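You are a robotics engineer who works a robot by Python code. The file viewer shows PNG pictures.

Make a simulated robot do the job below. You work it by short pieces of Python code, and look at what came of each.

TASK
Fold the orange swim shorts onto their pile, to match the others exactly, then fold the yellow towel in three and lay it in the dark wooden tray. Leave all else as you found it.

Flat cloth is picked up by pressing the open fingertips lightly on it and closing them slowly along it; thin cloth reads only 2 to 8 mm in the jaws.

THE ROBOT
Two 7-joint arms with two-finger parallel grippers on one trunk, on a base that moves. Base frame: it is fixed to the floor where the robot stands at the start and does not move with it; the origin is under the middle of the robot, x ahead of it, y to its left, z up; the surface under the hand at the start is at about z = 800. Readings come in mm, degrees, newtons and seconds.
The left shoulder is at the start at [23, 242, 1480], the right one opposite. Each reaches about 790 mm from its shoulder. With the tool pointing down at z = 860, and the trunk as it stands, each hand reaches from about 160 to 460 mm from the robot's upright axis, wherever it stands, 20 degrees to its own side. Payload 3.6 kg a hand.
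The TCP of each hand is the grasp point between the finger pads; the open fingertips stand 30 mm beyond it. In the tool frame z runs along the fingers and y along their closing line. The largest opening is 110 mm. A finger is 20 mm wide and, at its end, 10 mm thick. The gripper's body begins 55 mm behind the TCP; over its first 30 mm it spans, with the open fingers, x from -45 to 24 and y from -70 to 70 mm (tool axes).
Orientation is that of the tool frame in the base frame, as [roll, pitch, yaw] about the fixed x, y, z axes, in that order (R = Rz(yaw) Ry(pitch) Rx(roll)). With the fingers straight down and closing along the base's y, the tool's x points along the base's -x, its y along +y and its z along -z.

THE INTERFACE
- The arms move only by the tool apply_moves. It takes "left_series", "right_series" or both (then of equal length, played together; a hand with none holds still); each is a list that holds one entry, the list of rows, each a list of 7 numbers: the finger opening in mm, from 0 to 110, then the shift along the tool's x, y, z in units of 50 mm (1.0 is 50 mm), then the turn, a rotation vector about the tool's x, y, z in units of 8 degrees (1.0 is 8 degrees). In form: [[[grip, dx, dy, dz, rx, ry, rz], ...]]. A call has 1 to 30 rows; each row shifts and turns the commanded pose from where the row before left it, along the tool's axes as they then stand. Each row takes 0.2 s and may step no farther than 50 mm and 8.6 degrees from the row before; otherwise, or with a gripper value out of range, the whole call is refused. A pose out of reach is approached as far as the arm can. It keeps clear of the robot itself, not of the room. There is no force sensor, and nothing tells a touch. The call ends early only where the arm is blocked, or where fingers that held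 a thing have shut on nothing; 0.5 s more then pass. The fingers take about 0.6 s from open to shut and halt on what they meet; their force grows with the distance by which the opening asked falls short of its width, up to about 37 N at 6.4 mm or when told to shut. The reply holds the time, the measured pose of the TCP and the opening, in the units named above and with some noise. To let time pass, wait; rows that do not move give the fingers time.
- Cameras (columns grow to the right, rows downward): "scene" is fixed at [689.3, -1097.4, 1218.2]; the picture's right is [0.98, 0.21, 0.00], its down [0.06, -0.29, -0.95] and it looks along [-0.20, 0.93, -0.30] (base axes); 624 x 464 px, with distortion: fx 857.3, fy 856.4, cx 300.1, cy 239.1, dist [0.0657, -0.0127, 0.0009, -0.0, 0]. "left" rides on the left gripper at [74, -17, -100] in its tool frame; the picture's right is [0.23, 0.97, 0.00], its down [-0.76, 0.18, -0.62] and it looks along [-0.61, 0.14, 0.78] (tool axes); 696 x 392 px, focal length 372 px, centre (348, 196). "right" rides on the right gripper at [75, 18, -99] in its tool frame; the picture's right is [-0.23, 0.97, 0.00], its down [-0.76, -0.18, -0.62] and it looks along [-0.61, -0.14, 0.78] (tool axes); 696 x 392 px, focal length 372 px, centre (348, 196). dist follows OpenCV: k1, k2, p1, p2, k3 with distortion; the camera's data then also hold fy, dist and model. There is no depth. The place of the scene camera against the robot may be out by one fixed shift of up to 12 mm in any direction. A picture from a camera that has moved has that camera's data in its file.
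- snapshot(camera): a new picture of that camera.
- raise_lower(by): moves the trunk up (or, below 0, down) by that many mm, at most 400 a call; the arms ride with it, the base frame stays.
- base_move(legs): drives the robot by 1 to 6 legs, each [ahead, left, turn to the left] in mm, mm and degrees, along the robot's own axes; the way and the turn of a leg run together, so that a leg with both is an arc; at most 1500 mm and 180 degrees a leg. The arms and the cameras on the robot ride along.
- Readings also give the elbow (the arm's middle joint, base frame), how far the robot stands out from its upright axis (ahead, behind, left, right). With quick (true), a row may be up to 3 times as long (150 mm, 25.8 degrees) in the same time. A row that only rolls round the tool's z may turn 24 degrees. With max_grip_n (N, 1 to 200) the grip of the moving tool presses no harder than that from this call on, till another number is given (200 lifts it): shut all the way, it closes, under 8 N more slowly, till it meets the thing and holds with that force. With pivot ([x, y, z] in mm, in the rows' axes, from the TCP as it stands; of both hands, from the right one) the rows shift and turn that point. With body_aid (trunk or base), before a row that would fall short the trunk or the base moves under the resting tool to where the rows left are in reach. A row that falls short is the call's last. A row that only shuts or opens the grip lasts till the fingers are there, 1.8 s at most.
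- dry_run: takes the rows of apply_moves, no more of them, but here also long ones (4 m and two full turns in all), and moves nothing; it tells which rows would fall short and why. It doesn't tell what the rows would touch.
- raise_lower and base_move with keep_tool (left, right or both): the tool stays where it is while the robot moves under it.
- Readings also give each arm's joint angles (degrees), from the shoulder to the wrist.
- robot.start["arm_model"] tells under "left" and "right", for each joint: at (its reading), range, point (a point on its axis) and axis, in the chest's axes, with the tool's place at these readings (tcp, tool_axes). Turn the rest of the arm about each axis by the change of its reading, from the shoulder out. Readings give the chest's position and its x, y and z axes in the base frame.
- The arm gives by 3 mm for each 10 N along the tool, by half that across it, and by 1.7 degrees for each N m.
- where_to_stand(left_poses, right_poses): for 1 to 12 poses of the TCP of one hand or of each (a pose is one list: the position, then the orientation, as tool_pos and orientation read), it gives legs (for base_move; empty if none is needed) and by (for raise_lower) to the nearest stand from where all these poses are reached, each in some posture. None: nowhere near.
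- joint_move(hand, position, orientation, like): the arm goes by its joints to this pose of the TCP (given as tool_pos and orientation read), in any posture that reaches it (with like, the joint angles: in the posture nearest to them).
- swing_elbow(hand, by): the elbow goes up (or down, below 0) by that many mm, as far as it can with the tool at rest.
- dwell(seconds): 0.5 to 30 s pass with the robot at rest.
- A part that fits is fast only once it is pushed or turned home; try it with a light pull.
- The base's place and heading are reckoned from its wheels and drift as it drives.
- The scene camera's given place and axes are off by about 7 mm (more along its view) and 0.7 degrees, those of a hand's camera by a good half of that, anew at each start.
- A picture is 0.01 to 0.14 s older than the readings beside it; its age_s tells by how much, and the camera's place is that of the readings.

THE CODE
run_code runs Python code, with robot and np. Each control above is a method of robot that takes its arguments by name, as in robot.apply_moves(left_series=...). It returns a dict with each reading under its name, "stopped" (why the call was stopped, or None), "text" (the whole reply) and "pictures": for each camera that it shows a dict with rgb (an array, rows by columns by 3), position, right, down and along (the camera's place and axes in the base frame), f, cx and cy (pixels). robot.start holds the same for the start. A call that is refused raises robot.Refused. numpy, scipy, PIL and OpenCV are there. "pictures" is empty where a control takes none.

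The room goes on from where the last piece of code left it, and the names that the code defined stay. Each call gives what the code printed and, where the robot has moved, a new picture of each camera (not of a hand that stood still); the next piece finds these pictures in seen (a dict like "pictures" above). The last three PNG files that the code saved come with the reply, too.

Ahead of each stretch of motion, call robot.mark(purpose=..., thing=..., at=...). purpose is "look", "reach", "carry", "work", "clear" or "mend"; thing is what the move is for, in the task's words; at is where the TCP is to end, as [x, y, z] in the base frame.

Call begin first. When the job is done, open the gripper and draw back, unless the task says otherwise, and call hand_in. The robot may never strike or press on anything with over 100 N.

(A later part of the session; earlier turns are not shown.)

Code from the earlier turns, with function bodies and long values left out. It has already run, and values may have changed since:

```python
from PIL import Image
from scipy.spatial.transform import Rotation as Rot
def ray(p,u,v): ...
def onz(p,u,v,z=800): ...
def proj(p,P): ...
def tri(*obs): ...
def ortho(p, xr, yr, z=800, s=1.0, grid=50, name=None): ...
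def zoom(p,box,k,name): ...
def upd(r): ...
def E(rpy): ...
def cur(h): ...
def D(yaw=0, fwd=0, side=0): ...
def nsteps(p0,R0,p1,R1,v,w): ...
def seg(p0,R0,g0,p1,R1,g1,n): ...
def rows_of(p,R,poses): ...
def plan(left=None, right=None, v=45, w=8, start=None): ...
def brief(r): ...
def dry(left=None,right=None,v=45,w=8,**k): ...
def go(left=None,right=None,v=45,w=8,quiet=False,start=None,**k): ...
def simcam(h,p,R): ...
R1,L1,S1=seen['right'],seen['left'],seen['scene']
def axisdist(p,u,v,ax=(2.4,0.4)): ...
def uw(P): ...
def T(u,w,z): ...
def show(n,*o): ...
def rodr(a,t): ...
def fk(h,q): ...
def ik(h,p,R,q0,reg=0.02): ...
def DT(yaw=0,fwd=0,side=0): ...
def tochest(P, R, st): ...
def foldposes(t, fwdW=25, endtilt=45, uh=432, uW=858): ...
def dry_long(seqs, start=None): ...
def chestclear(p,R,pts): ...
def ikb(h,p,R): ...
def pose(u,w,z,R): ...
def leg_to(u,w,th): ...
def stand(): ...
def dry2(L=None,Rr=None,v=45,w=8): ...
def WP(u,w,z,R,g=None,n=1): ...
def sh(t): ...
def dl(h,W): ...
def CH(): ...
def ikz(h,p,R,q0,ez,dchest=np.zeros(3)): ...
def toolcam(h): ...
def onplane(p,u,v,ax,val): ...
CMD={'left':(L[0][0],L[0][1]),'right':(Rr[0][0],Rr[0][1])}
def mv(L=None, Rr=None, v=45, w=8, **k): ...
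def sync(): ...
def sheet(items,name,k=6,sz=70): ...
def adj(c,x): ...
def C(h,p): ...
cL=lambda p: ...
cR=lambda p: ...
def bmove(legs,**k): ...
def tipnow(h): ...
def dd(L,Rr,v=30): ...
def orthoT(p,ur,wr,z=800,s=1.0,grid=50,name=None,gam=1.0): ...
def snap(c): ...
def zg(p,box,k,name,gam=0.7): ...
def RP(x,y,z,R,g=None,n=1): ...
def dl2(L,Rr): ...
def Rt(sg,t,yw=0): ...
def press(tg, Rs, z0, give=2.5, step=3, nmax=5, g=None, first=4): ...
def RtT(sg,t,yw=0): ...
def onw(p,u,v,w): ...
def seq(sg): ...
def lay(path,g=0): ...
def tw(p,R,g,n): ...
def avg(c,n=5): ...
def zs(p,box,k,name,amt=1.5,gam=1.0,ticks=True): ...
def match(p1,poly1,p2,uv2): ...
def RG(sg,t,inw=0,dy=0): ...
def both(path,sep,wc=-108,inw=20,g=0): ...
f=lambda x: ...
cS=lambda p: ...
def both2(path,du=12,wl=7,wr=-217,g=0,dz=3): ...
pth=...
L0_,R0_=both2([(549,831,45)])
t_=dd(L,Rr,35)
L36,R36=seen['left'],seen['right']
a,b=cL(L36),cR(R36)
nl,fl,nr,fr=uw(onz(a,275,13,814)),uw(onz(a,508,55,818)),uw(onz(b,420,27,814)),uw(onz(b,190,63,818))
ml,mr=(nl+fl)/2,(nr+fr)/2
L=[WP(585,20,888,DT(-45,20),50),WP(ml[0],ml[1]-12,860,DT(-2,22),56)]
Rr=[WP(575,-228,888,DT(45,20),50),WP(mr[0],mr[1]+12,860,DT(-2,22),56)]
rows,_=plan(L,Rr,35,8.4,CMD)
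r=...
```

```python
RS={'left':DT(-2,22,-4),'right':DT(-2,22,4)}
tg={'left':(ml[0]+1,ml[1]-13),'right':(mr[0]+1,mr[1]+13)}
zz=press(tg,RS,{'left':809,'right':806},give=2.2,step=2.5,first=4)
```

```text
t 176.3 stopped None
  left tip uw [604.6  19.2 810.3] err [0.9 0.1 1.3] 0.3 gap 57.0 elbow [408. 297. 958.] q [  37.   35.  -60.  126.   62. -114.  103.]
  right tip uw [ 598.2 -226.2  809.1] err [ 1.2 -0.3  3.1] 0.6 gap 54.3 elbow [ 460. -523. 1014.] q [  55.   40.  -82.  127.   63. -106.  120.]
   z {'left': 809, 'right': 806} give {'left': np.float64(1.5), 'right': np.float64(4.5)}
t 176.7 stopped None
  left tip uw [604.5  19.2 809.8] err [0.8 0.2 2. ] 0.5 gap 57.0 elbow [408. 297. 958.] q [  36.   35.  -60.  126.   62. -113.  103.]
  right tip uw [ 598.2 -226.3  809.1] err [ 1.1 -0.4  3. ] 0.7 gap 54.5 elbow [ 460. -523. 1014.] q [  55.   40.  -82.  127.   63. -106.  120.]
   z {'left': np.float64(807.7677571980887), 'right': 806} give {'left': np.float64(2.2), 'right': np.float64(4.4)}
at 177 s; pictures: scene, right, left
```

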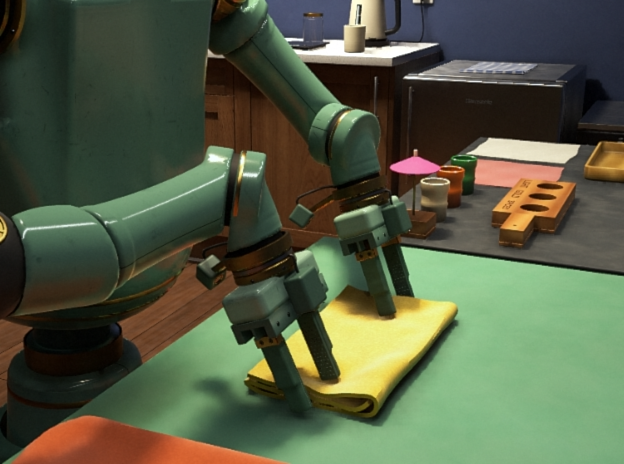

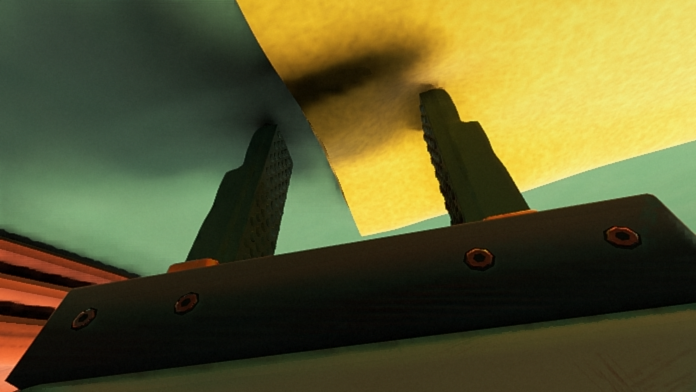

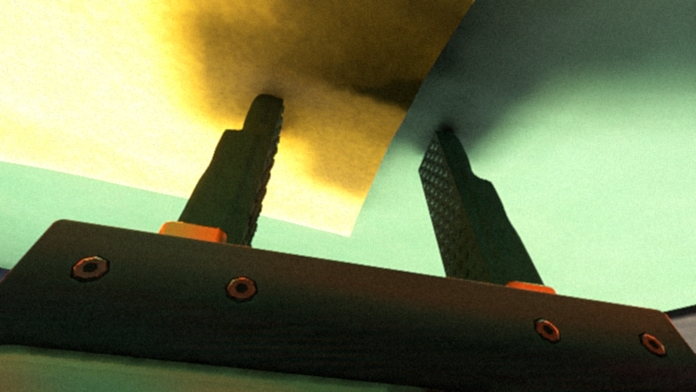

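```python
ul,wl_=tg['left']; ur,wr_=tg['right']
r=mv([WP(ul-1,wl_-21,808,RS['left'],12,7),(None,None,0,2),(None,None,0,1)],[WP(ur+1,wr_+21,807.5,RS['right'],12,7),(None,None,0,2),(None,None,0,1)])
zs(seen['scene'],(220,270,480,440),5,'z1.png',0.5,0.8)
```

```text
t 179.2 stopped None
  left tip uw [602.8  -2.3 811.6] err [ 0.3 -0.4  3.6] 0.2 gap 10.0 elbow [416. 277. 949.] q [  37.   31.  -61.  125.   62. -117.  106.]
  right tip uw [ 598.6 -206.6  810.1] err [ 0.6 -1.6  2.6] 0.5 gap 13.2 elbow [ 470. -504. 1007.] q [  56.   36.  -82.  125.   65. -109.  123.]
at 179 s; pictures: scene, right, left, z1.png
```

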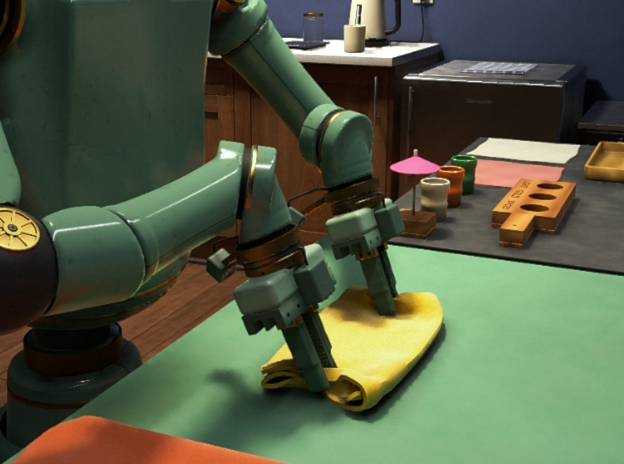

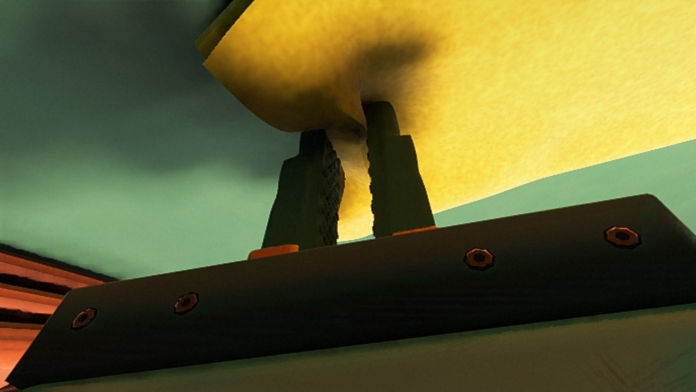

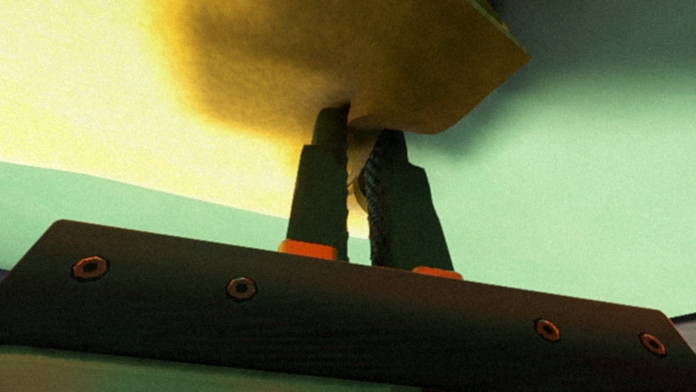

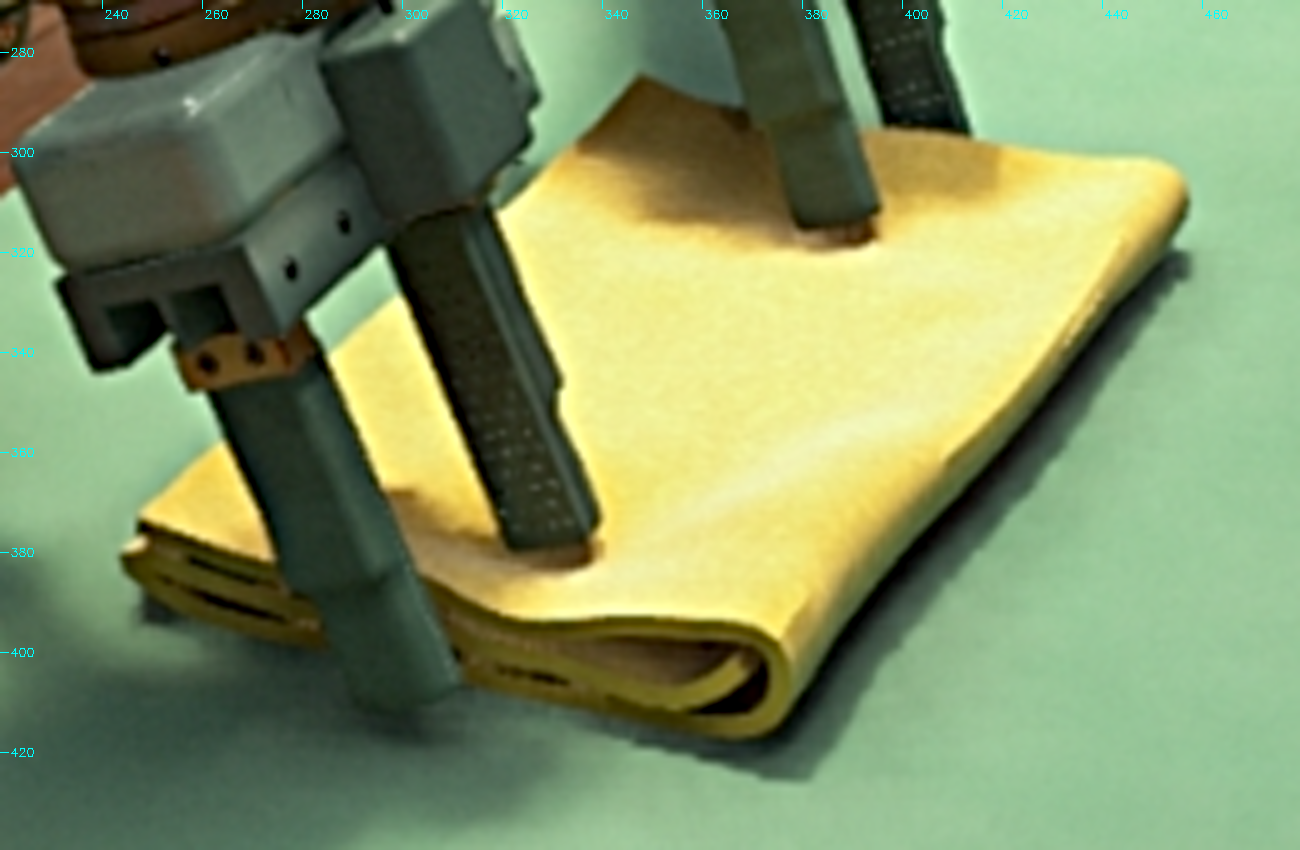

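```python
robot.mark(purpose='carry',thing='yellow towel',at=list(T(840,-600,845).round()))
r=mv([WP(ul+2,wl_-21,850,RS['left'],0,3),WP(ul+70,wl_-21,965,RS['left'],0)],[WP(ur+4,wr_+21,849,RS['right'],0,3),WP(ur+72,wr_+21,964,RS['right'],0)],v=25)
```

```text
t 181.6 stopped None
  left tip uw [674.   -2.  965.2] err [ 0.5 -0.2  0.3] 0.0 gap 8.9 elbow [ 514.  260. 1038.] q [  64.   28.  -55.  121.  102. -139.  122.]
  right tip uw [ 669.1 -205.3  963.2] err [ 0.2 -0.2 -0.8] 0.4 gap 13.0 elbow [ 532. -492. 1101.] q [  78.   33.  -72.  122.   99. -122.  125.]
at 182 s; pictures: scene, right, left
```

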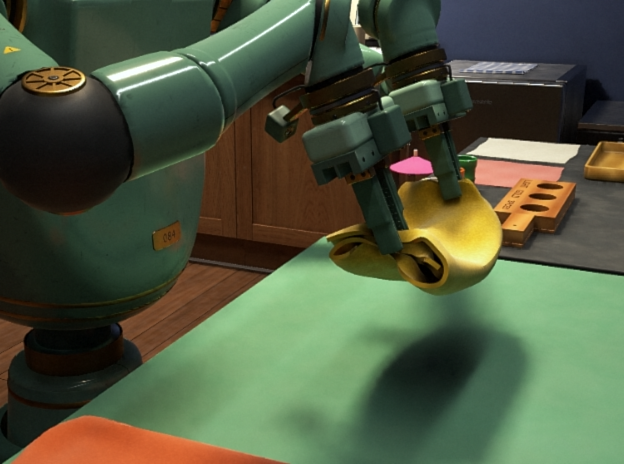

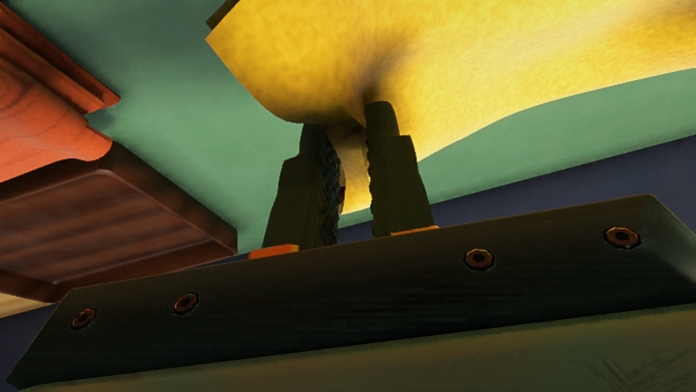

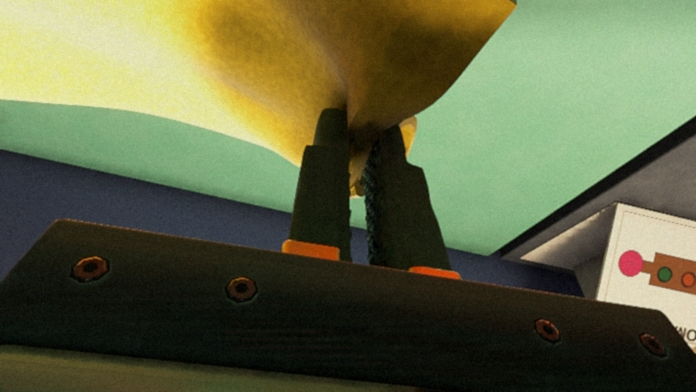

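```python
R37=seen['right']; b=cR(R37)
print('tray rim near-left',uw(onz(b,115,143,843)),'far-left',uw(onz(b,237,232,843)),'far-right',uw(onz(b,55,287,843)))
def emu(wp,st):
    (u0,w0),th=stand(); Z=Rot.from_euler('z',th-st[2],degrees=True)
    return (T(u0,w0,0)+Z.apply(wp[0]-T(st[0],st[1],0)),Z*wp[1],wp[2],wp[3])
for st in((170,-530,-5),(165,-540,-5)):
  for tl in(22,28):
    RT={'left':DT(0,tl,-4),'right':DT(0,tl,4)}
    L=[emu(WP(855,-499,z,RT['left']),st) for z in(950,816)]+[emu(WP(850,-480,900,RT['left']),st)]; Rr=[emu(WP(855,-703,z,RT['right']),st) for z in(950,816)]+[emu(WP(850,-722,900,RT['right']),st)]
    print(st,tl,dl2(L,Rr))
```

```text
tray rim near-left [ 747.9 -404.5  843. ] far-left [ 942.3 -401.8  843. ] far-right [ 966.  -696.1  843. ]
(170, -530, -5) 22 every row is in reach
(170, -530, -5) 28 every row is in reach
(165, -540, -5) 22 every row is in reach
(165, -540, -5) 28 every row is in reach
at 182 s; pictures: scene
```

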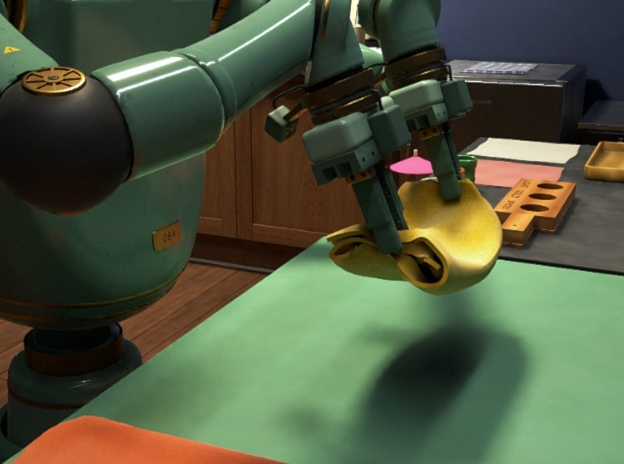

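```python
print('pile low wb L',uw(onz(b,121,99,810)),'(was 725,-396)')
r=bmove([leg_to(165,-505,-4)])
```

```text
pile low wb L [ 735.1 -393.6  810. ] (was 725,-396)
  left tip uw [ 646.2 -439.8  965.4] [-175.7, 21.8, 164.1] gap 5.1 elbow [ 504. -168. 1039.] q [  64.   28.  -55.  121.  102. -139.  122.]
  right tip uw [ 628.3 -642.6  963.1] [175.7, 21.8, 161.1] gap 13.0 elbow [ 472. -922. 1100.] q [  78.   33.  -72.  122.   99. -122.  125.]
t 184.6 stopped None stand (array([ 163.5, -512.6]), -3.5999999999999996) chest [103.3, -548.7, 1190.0] [490.0, 310.0, 440.0, 460.0]
at 185 s; pictures: scene, right, left
```

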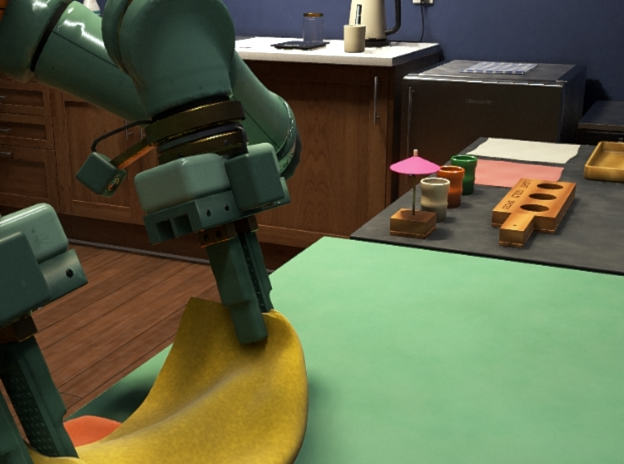

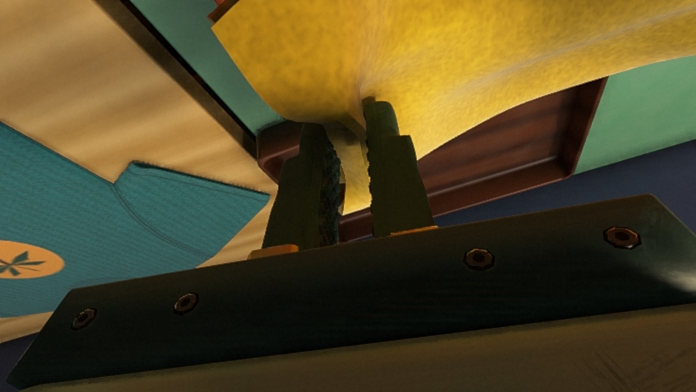

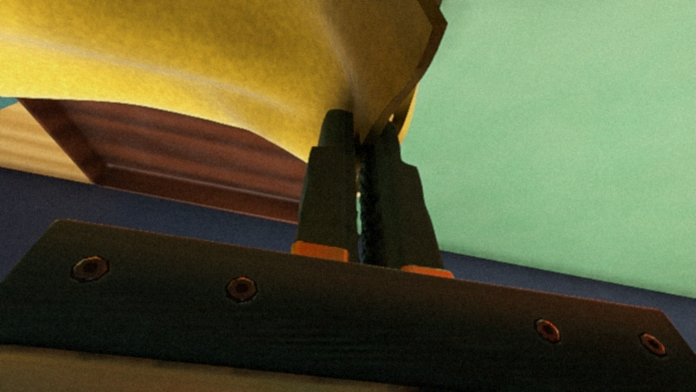

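```python
L38,R38=seen['left'],seen['right']; a,b=cL(L38),cR(R38)
zg(L38,(0,60,330,260),4.5,'z1.png',0.55); zg(R38,(220,40,640,270),3.6,'z2.png',0.5)
for z in(838,843): print(z,'R: far-left',uw(onz(b,572,175,z)),'left rim',uw(onz(b,607,80,z)),'near-right',uw(onz(b,258,162,z)),'far rim',uw(onz(b,345,241,z)),'| L: far-right',uw(onz(a,96,184,z)),'right rim',uw(onz(a,19,102,z)),'far rim',uw(onz(a,295,223,z)))
print('floor corners',uw(onz(b,557,157,807)),uw(onz(a,107,166,807)))
```

```text
838 R: far-left [ 997.8 -434.3  838. ] left rim [ 821.4 -439.   838. ] near-right [ 776.2 -763.8  838. ] far rim [1007.7 -750.9  838. ] | L: far-right [1007.5 -774.6  838. ] right rim [ 849.4 -777.7  838. ] far rim [1012.  -496.6  838. ]
843 R: far-left [ 986.9 -438.7  843. ] left rim [ 814.5 -443.2  843. ] near-right [ 770.3 -760.7  843. ] far rim [ 996.5 -748.   843. ] | L: far-right [ 996.7 -767.   843. ] right rim [ 842.2 -770.1  843. ] far rim [1001.1 -495.4  843. ]
floor corners [ 997.2 -440.1  807. ] [1008.1 -774.5  807. ]
at 185 s; pictures: z1.png, z2.png
```

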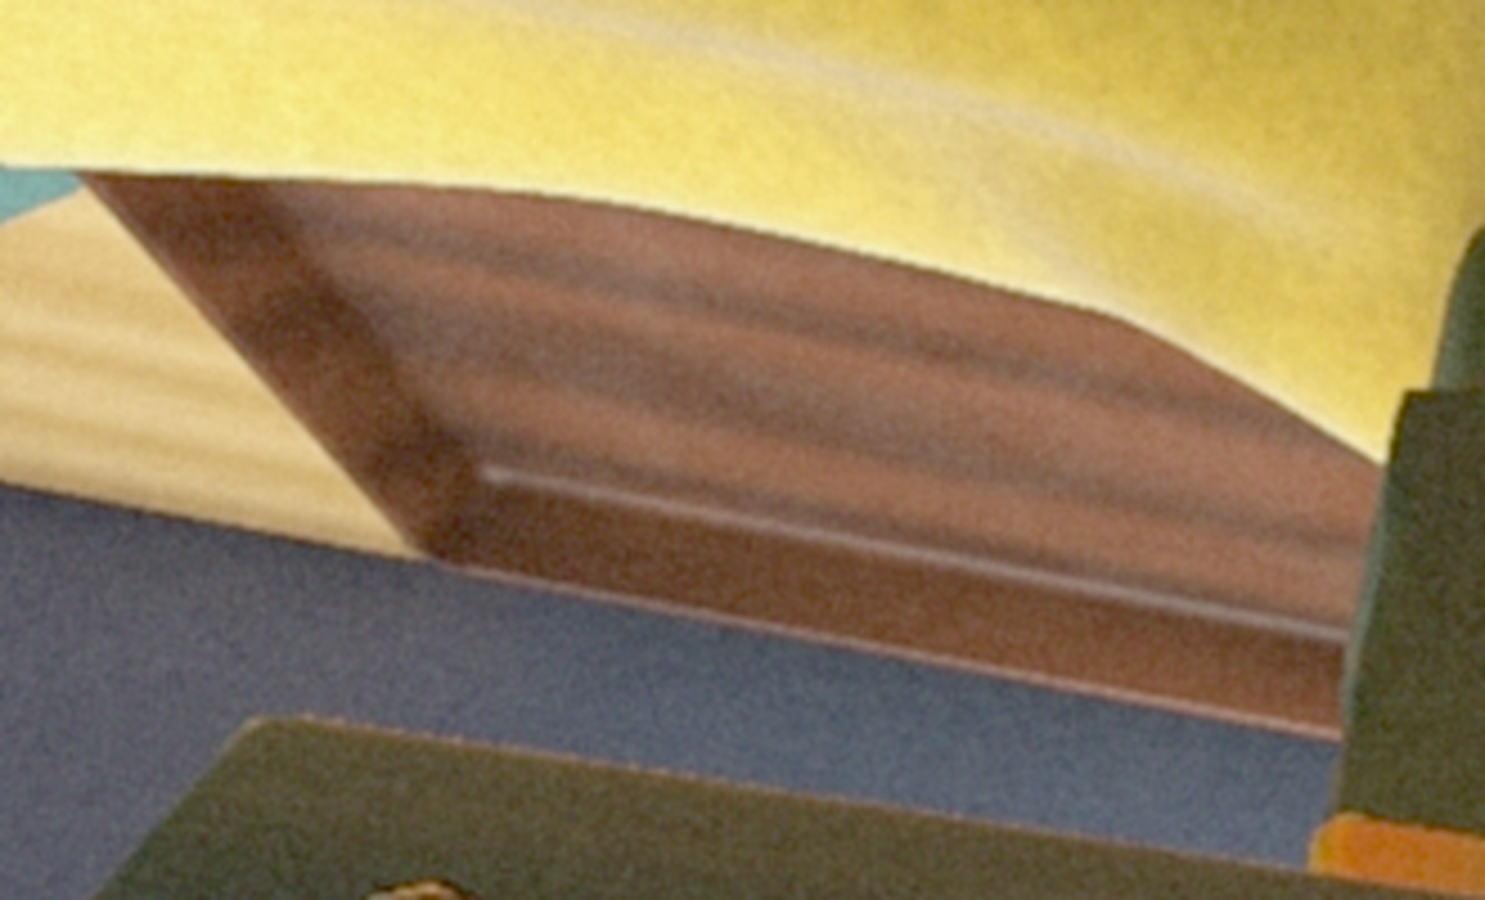

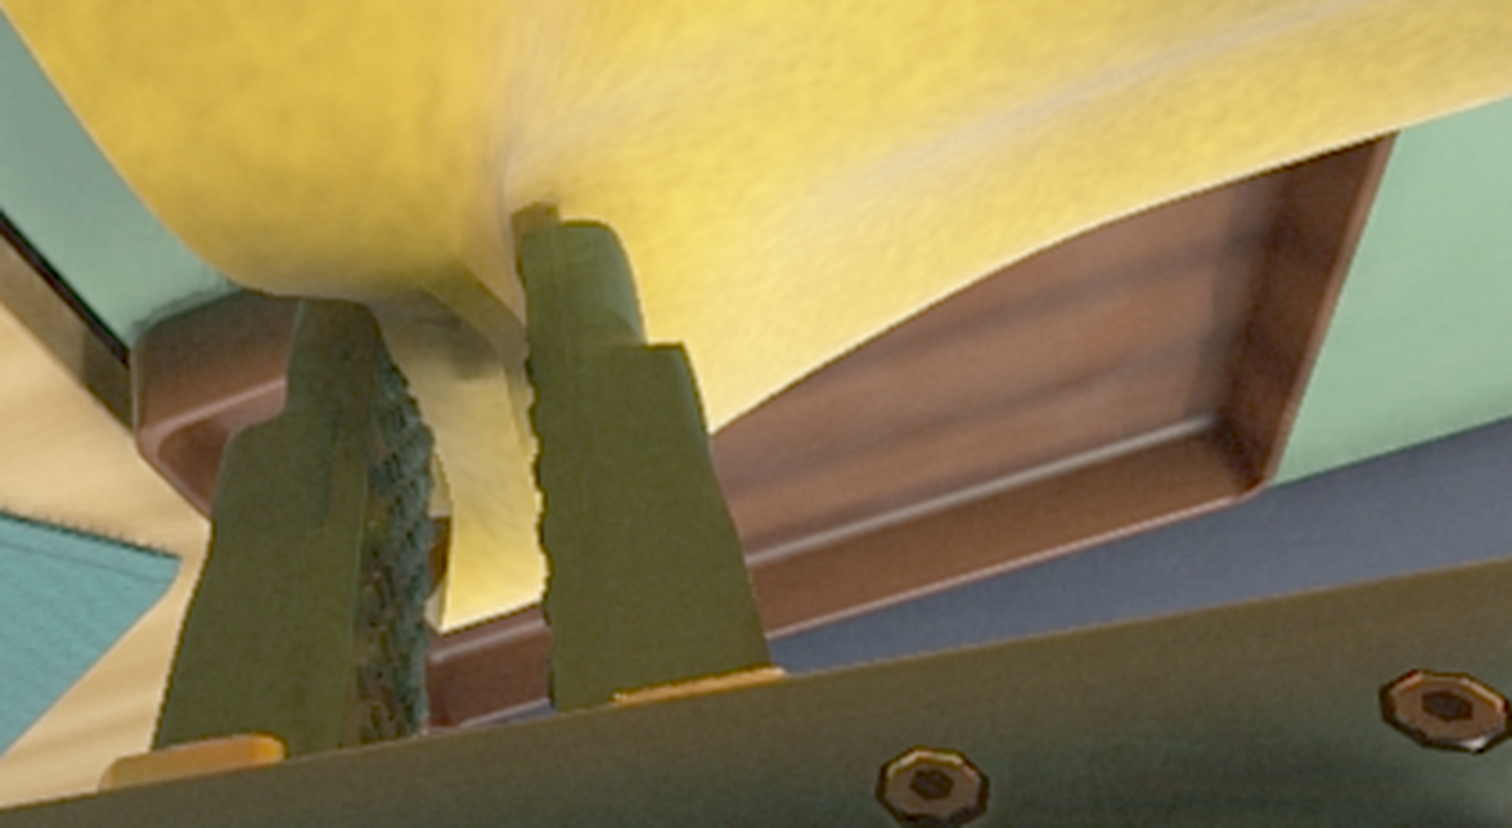

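```python
RT={'left':DT(0,24,-4),'right':DT(0,24,4)}
L=[WP(800,-492,955,RT['left'],0),WP(866,-501,920,RT['left'],0),WP(868,-500,850,RT['left'],0)]; Rr=[WP(795,-696,954,RT['right'],0),WP(866,-705,919,RT['right'],0),WP(868,-707,849,RT['right'],0)]
t_=dd(L+[WP(868,-500,818,RT['left'],0)],Rr+[WP(868,-707,817,RT['right'],0)],28); print(t_)
if 'every row' in t_:
    robot.mark(purpose='carry',thing='yellow towel',at=list(T(856,-604,848).round()))
    r=mv(L,Rr,v=26)
```

```text
15 every row is in reach
t 188.6 stopped None
  left tip uw [ 869.2 -500.5  850.8] err [ 1.2 -0.5  0.9] 0.3 gap 5.1 elbow [ 534. -333. 1069.] q [ 73.  -3. -53.  38.  57. -82.  62.]
  right tip uw [ 868.3 -707.8  849.5] err [ 0.3 -0.8  0.5] 0.4 gap 13.0 elbow [ 504. -815. 1071.] q [ 74.  12. -60.  45.  71. -78.  48.]
at 189 s; pictures: scene, right, left
```

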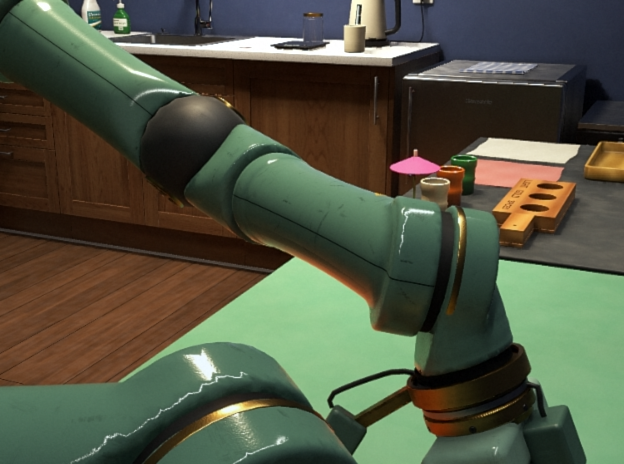

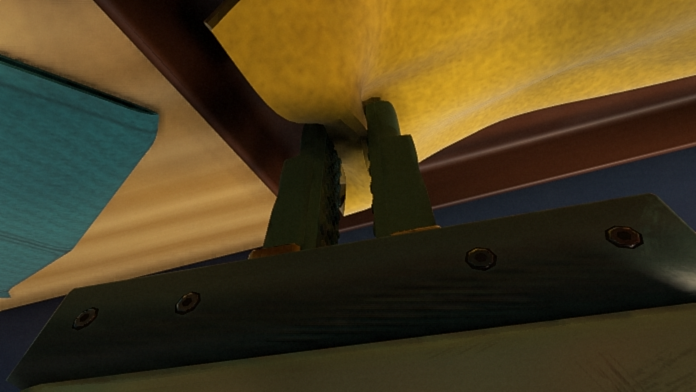

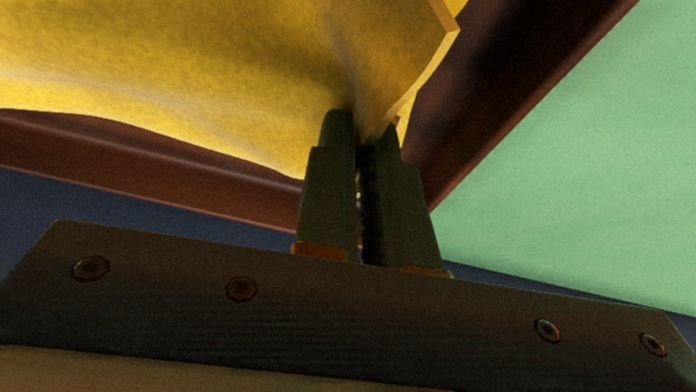

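```python
L39,R39=seen['left'],seen['right']; a,b=cL(L39),cR(R39)
lw=[uw(onz(a,638,1,843)),uw(onz(a,500,150,843))]; rw=[uw(onz(b,93,1,843)),uw(onz(b,230,148,843))]; print(lw,rw)
wc=(lw[0][1]+rw[0][1])/2; print('centre',wc); wc=float(np.clip(wc,-612,-596))
r=mv([WP(868,wc+102,824,RT['left'],0,3)],[WP(868,wc-104,823,RT['right'],0,3)],v=15)
```

```text
[array([ 798.9, -445.1,  843. ]), array([ 864.3, -442.4,  843. ])] [array([ 798.5, -760.9,  843. ]), array([ 867.4, -759.2,  843. ])]
centre -603.0
t 189.7 stopped None
  left tip uw [ 868.8 -501.2  825.7] err [ 0.7 -0.2  1.7] 0.5 gap 5.1 elbow [ 530. -344. 1066.] q [ 72.  -5. -54.  33.  54. -76.  59.]
  right tip uw [ 868.2 -707.7  824.2] err [ 0.1 -0.6  1.2] 0.4 gap 13.0 elbow [ 503. -805. 1064.] q [ 72.  10. -60.  41.  69. -73.  44.]
at 190 s; pictures: scene, right, left
```

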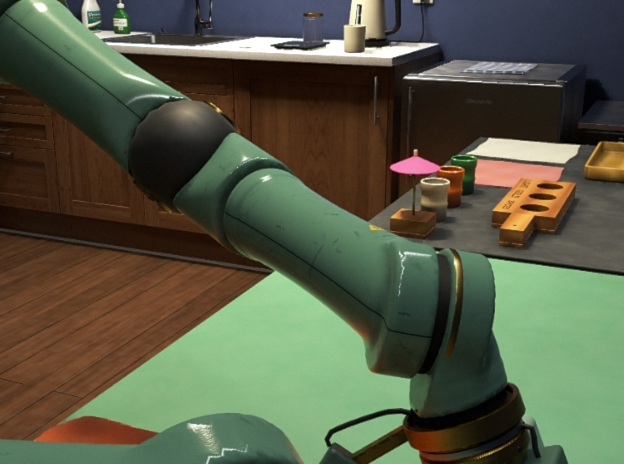

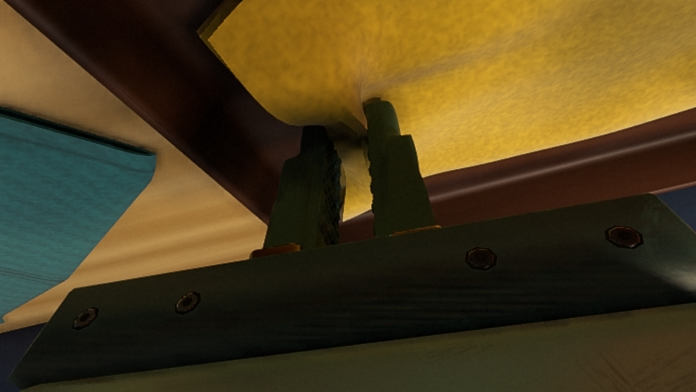

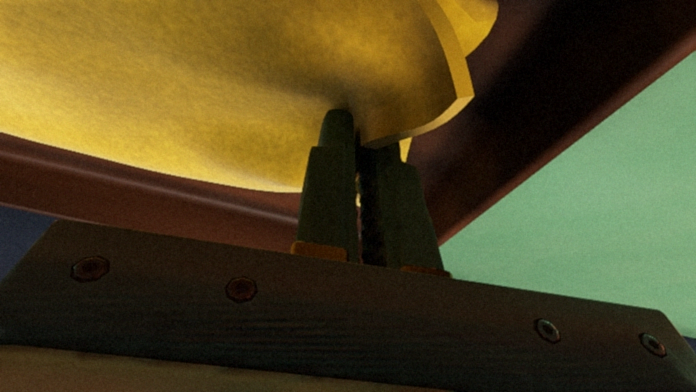

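```python
robot.mark(purpose='clear',thing='yellow towel',at=list(T(720,-603,1060).round()))
RV=DT(0,4,0)
L=[WP(868,wc+113,823,RT['left'],36,5),WP(862,wc+113,885,RT['left'],38,4),WP(715,wc+135,1030,RV,110)]
Rr=[WP(868,wc-114,822,RT['right'],37,5),WP(862,wc-114,884,RT['right'],39,4),WP(715,wc-125,1030,RV,110)]
t_=dd(L,Rr,35); print(t_)
if 'every row' in t_: r=mv(L,Rr,v=35)
```

```text
15 every row is in reach
t 193.6 stopped None
  left tip uw [ 716.3 -467.6 1029.9] err [ 1.3  0.3 -0.1] 0.3 gap 109.9 elbow [ 558. -237. 1150.] q [  89.   16.  -64.   81.  128. -142.  119.]
  right tip uw [ 715.4 -728.7 1029.4] err [ 0.3 -0.4 -0.6] 0.6 gap 109.9 elbow [ 492. -910. 1163.] q [  91.   30.  -67.   84.  128. -134.   96.]
at 194 s; pictures: scene, right, left
```

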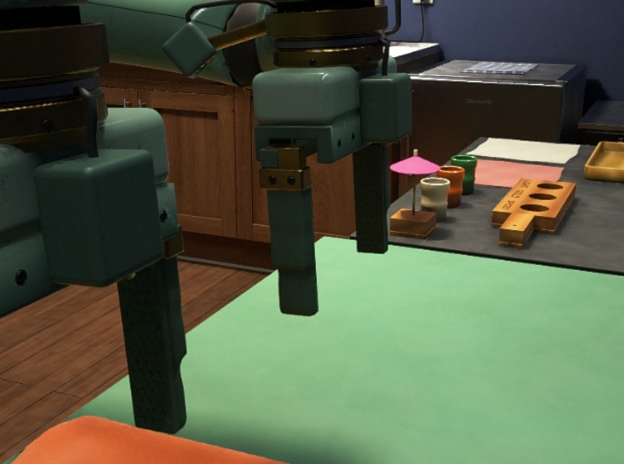

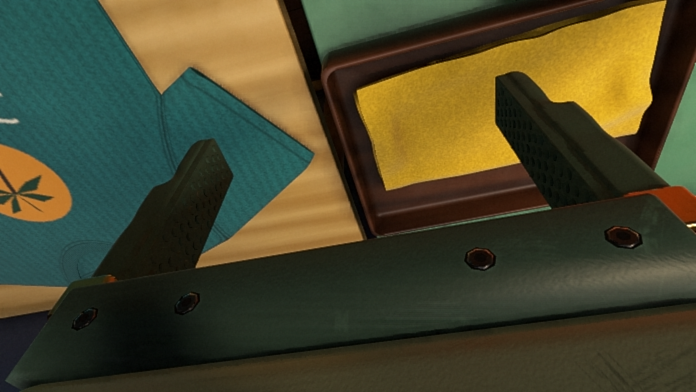

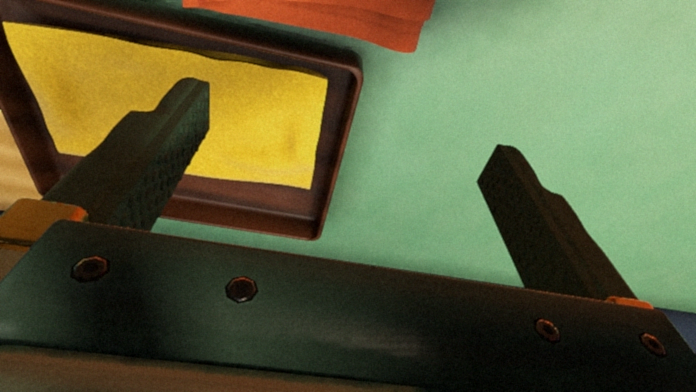

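```python
L40,R40,S40=avg('left',3),avg('right',3),avg('scene',3)
A1=orthoT(cL(L40),(700,1020),(-790,-410),828,2.2,50,None,0.7); A2=orthoT(cR(R40),(700,1020),(-790,-410),828,2.2,50,None,0.6)
Image.fromarray(np.hstack([A1,A2])).save('o_l.png')
box=(380,115,624,260)
Image.fromarray(np.vstack([np.asarray(Image.fromarray(p['rgb']).crop(box).resize((244*4,145*4),Image.LANCZOS)) for p in(S1,S40)])).save('z1.png')
zg(L40,(0,0,450,250),3.2,'z2.png',0.6)
```

```text
at 194 s; pictures: o_l.png, z1.png, z2.png
```

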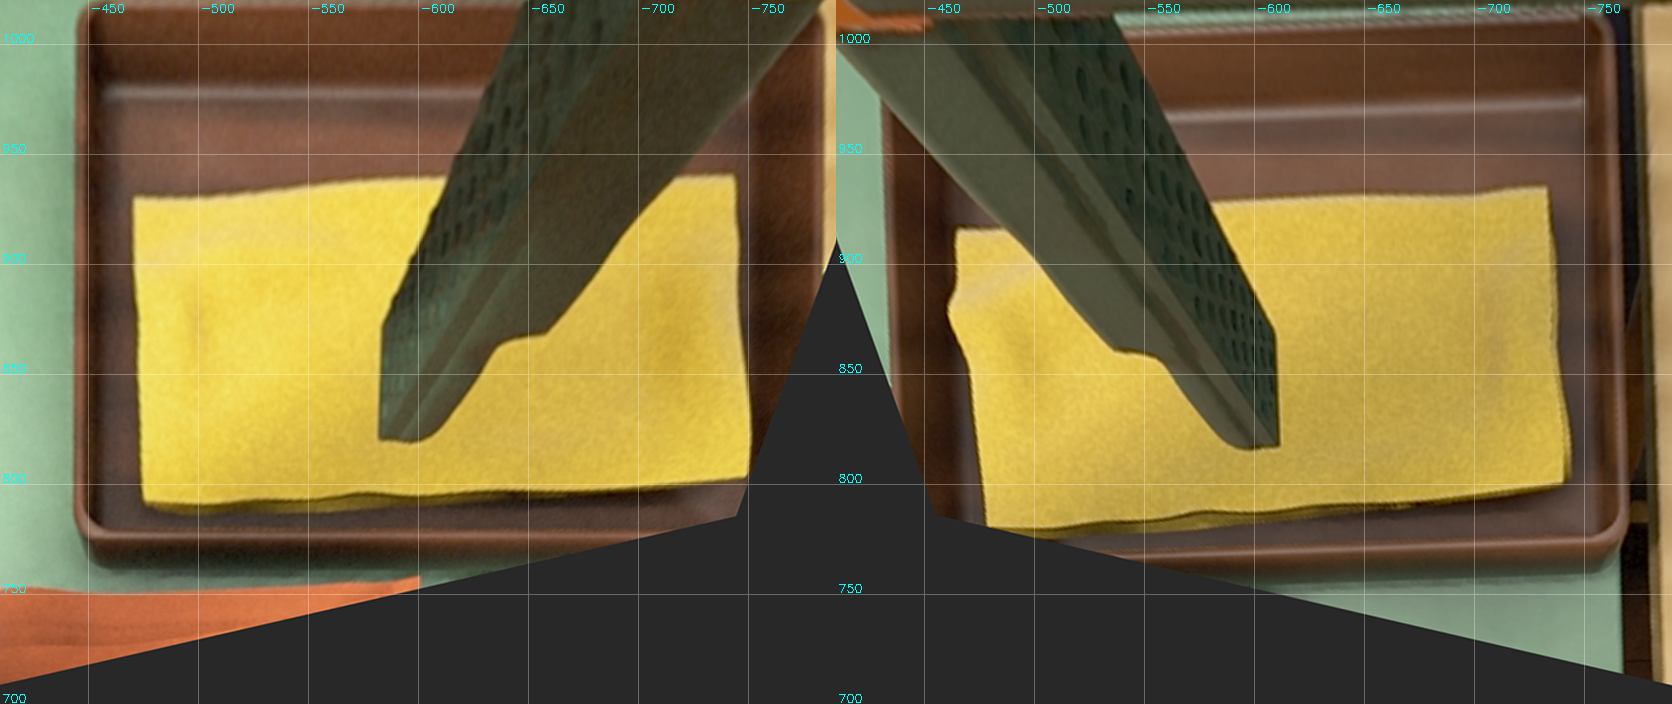

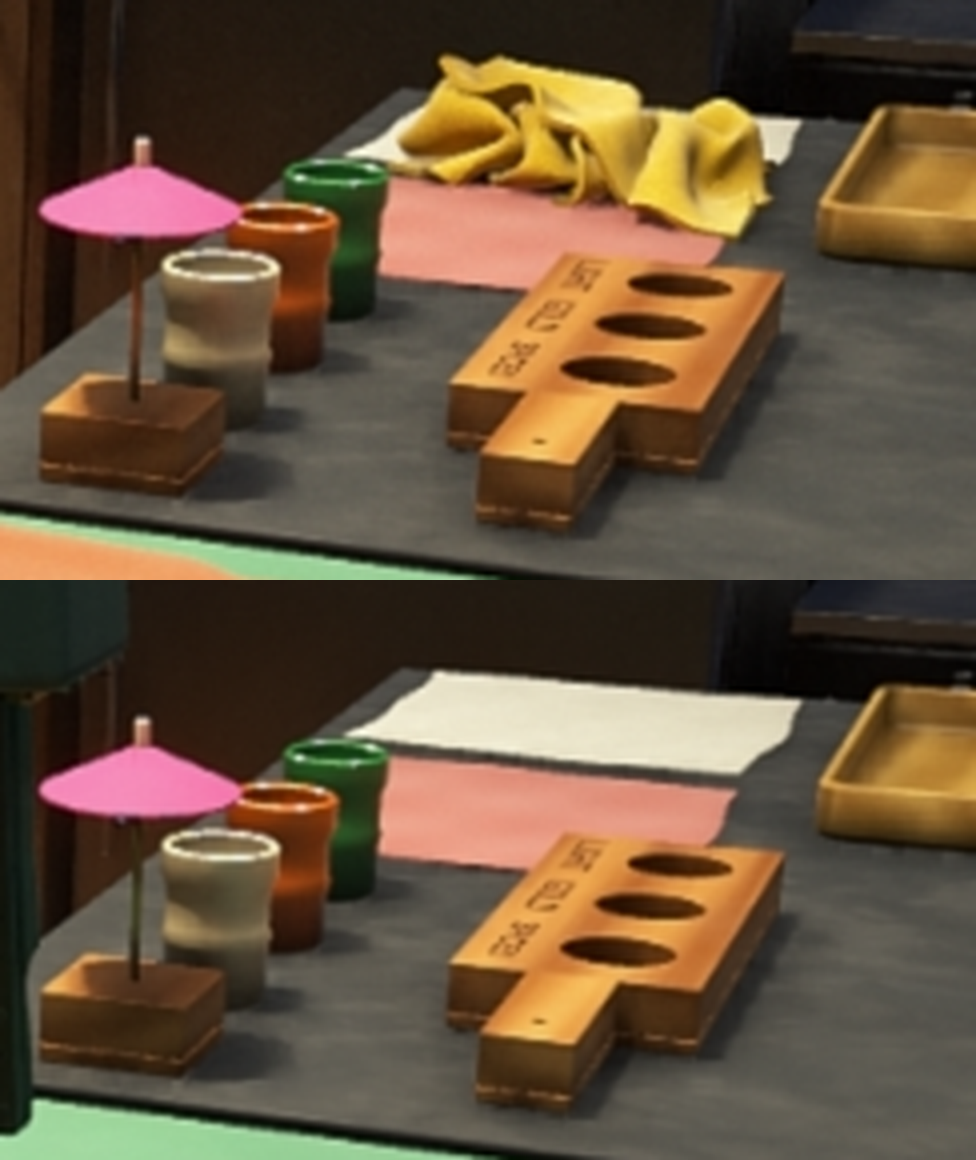

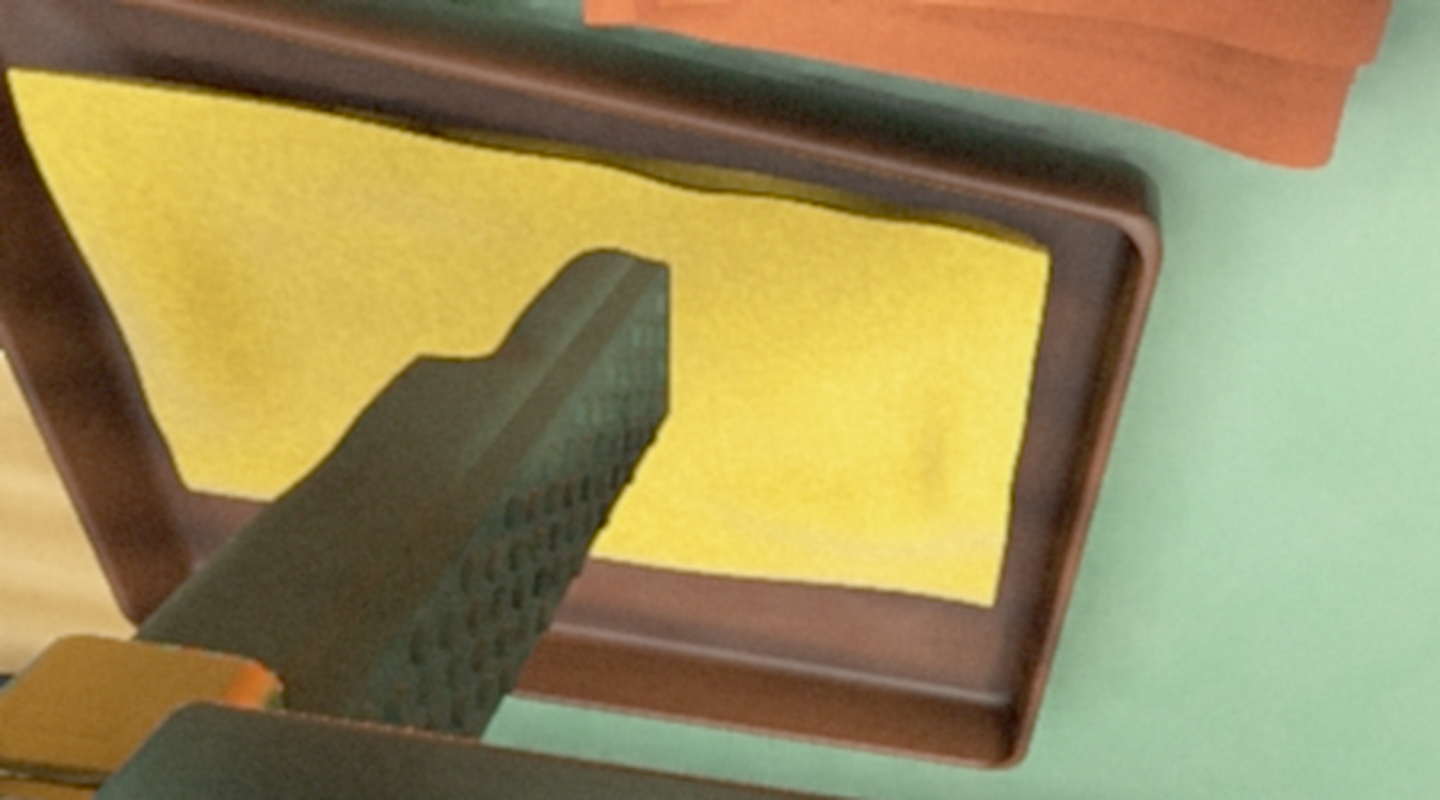

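```python
robot.mark(purpose='clear',thing='yellow towel',at=list(T(465,-585,1060).round()))
r=bmove([[-250,0,0]])
```

```text
left tip uw [ 468.3 -454.4 1031.3] [179.7, 4.0, 167.5] gap 109.9 elbow [ 313. -223. 1151.] q [  89.   16.  -64.   81.  128. -142.  119.]
  right tip uw [ 466.1 -714.8 1030.3] [-179.6, 4.2, 168.0] gap 109.9 elbow [ 243. -896. 1163.] q [  91.   30.  -67.   84.  128. -134.   96.]
t 195.7 stopped None stand (array([ -81.7, -497.3]), -3.8000000000000007) chest [-135.1, -481.5, 1190.0] [600.0, 310.0, 380.0, 460.0]
at 196 s; pictures: scene, right, left
```

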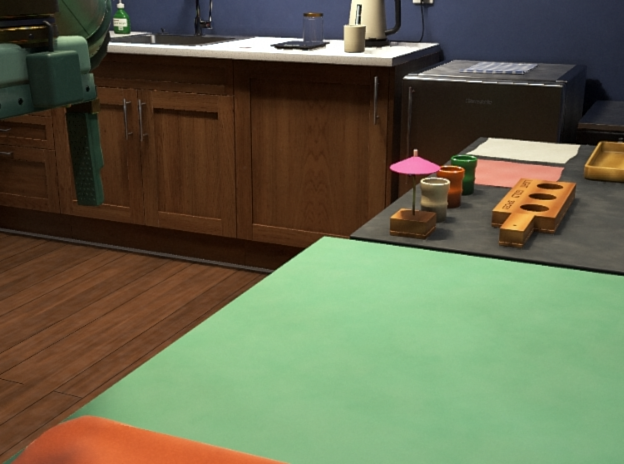

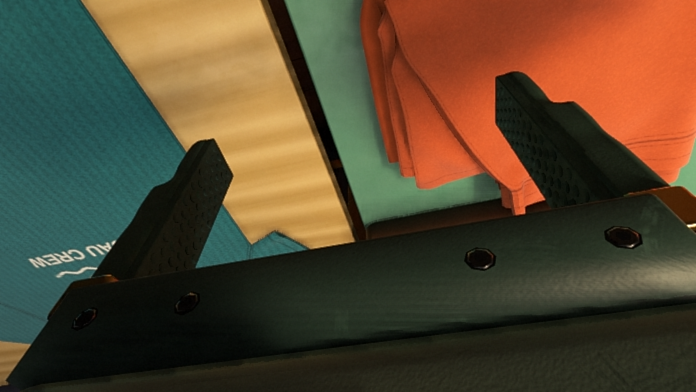

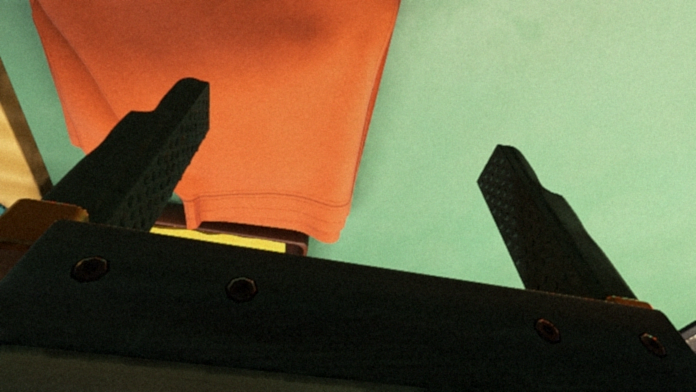

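Request:
hand_in()

```text
Handed in.
```

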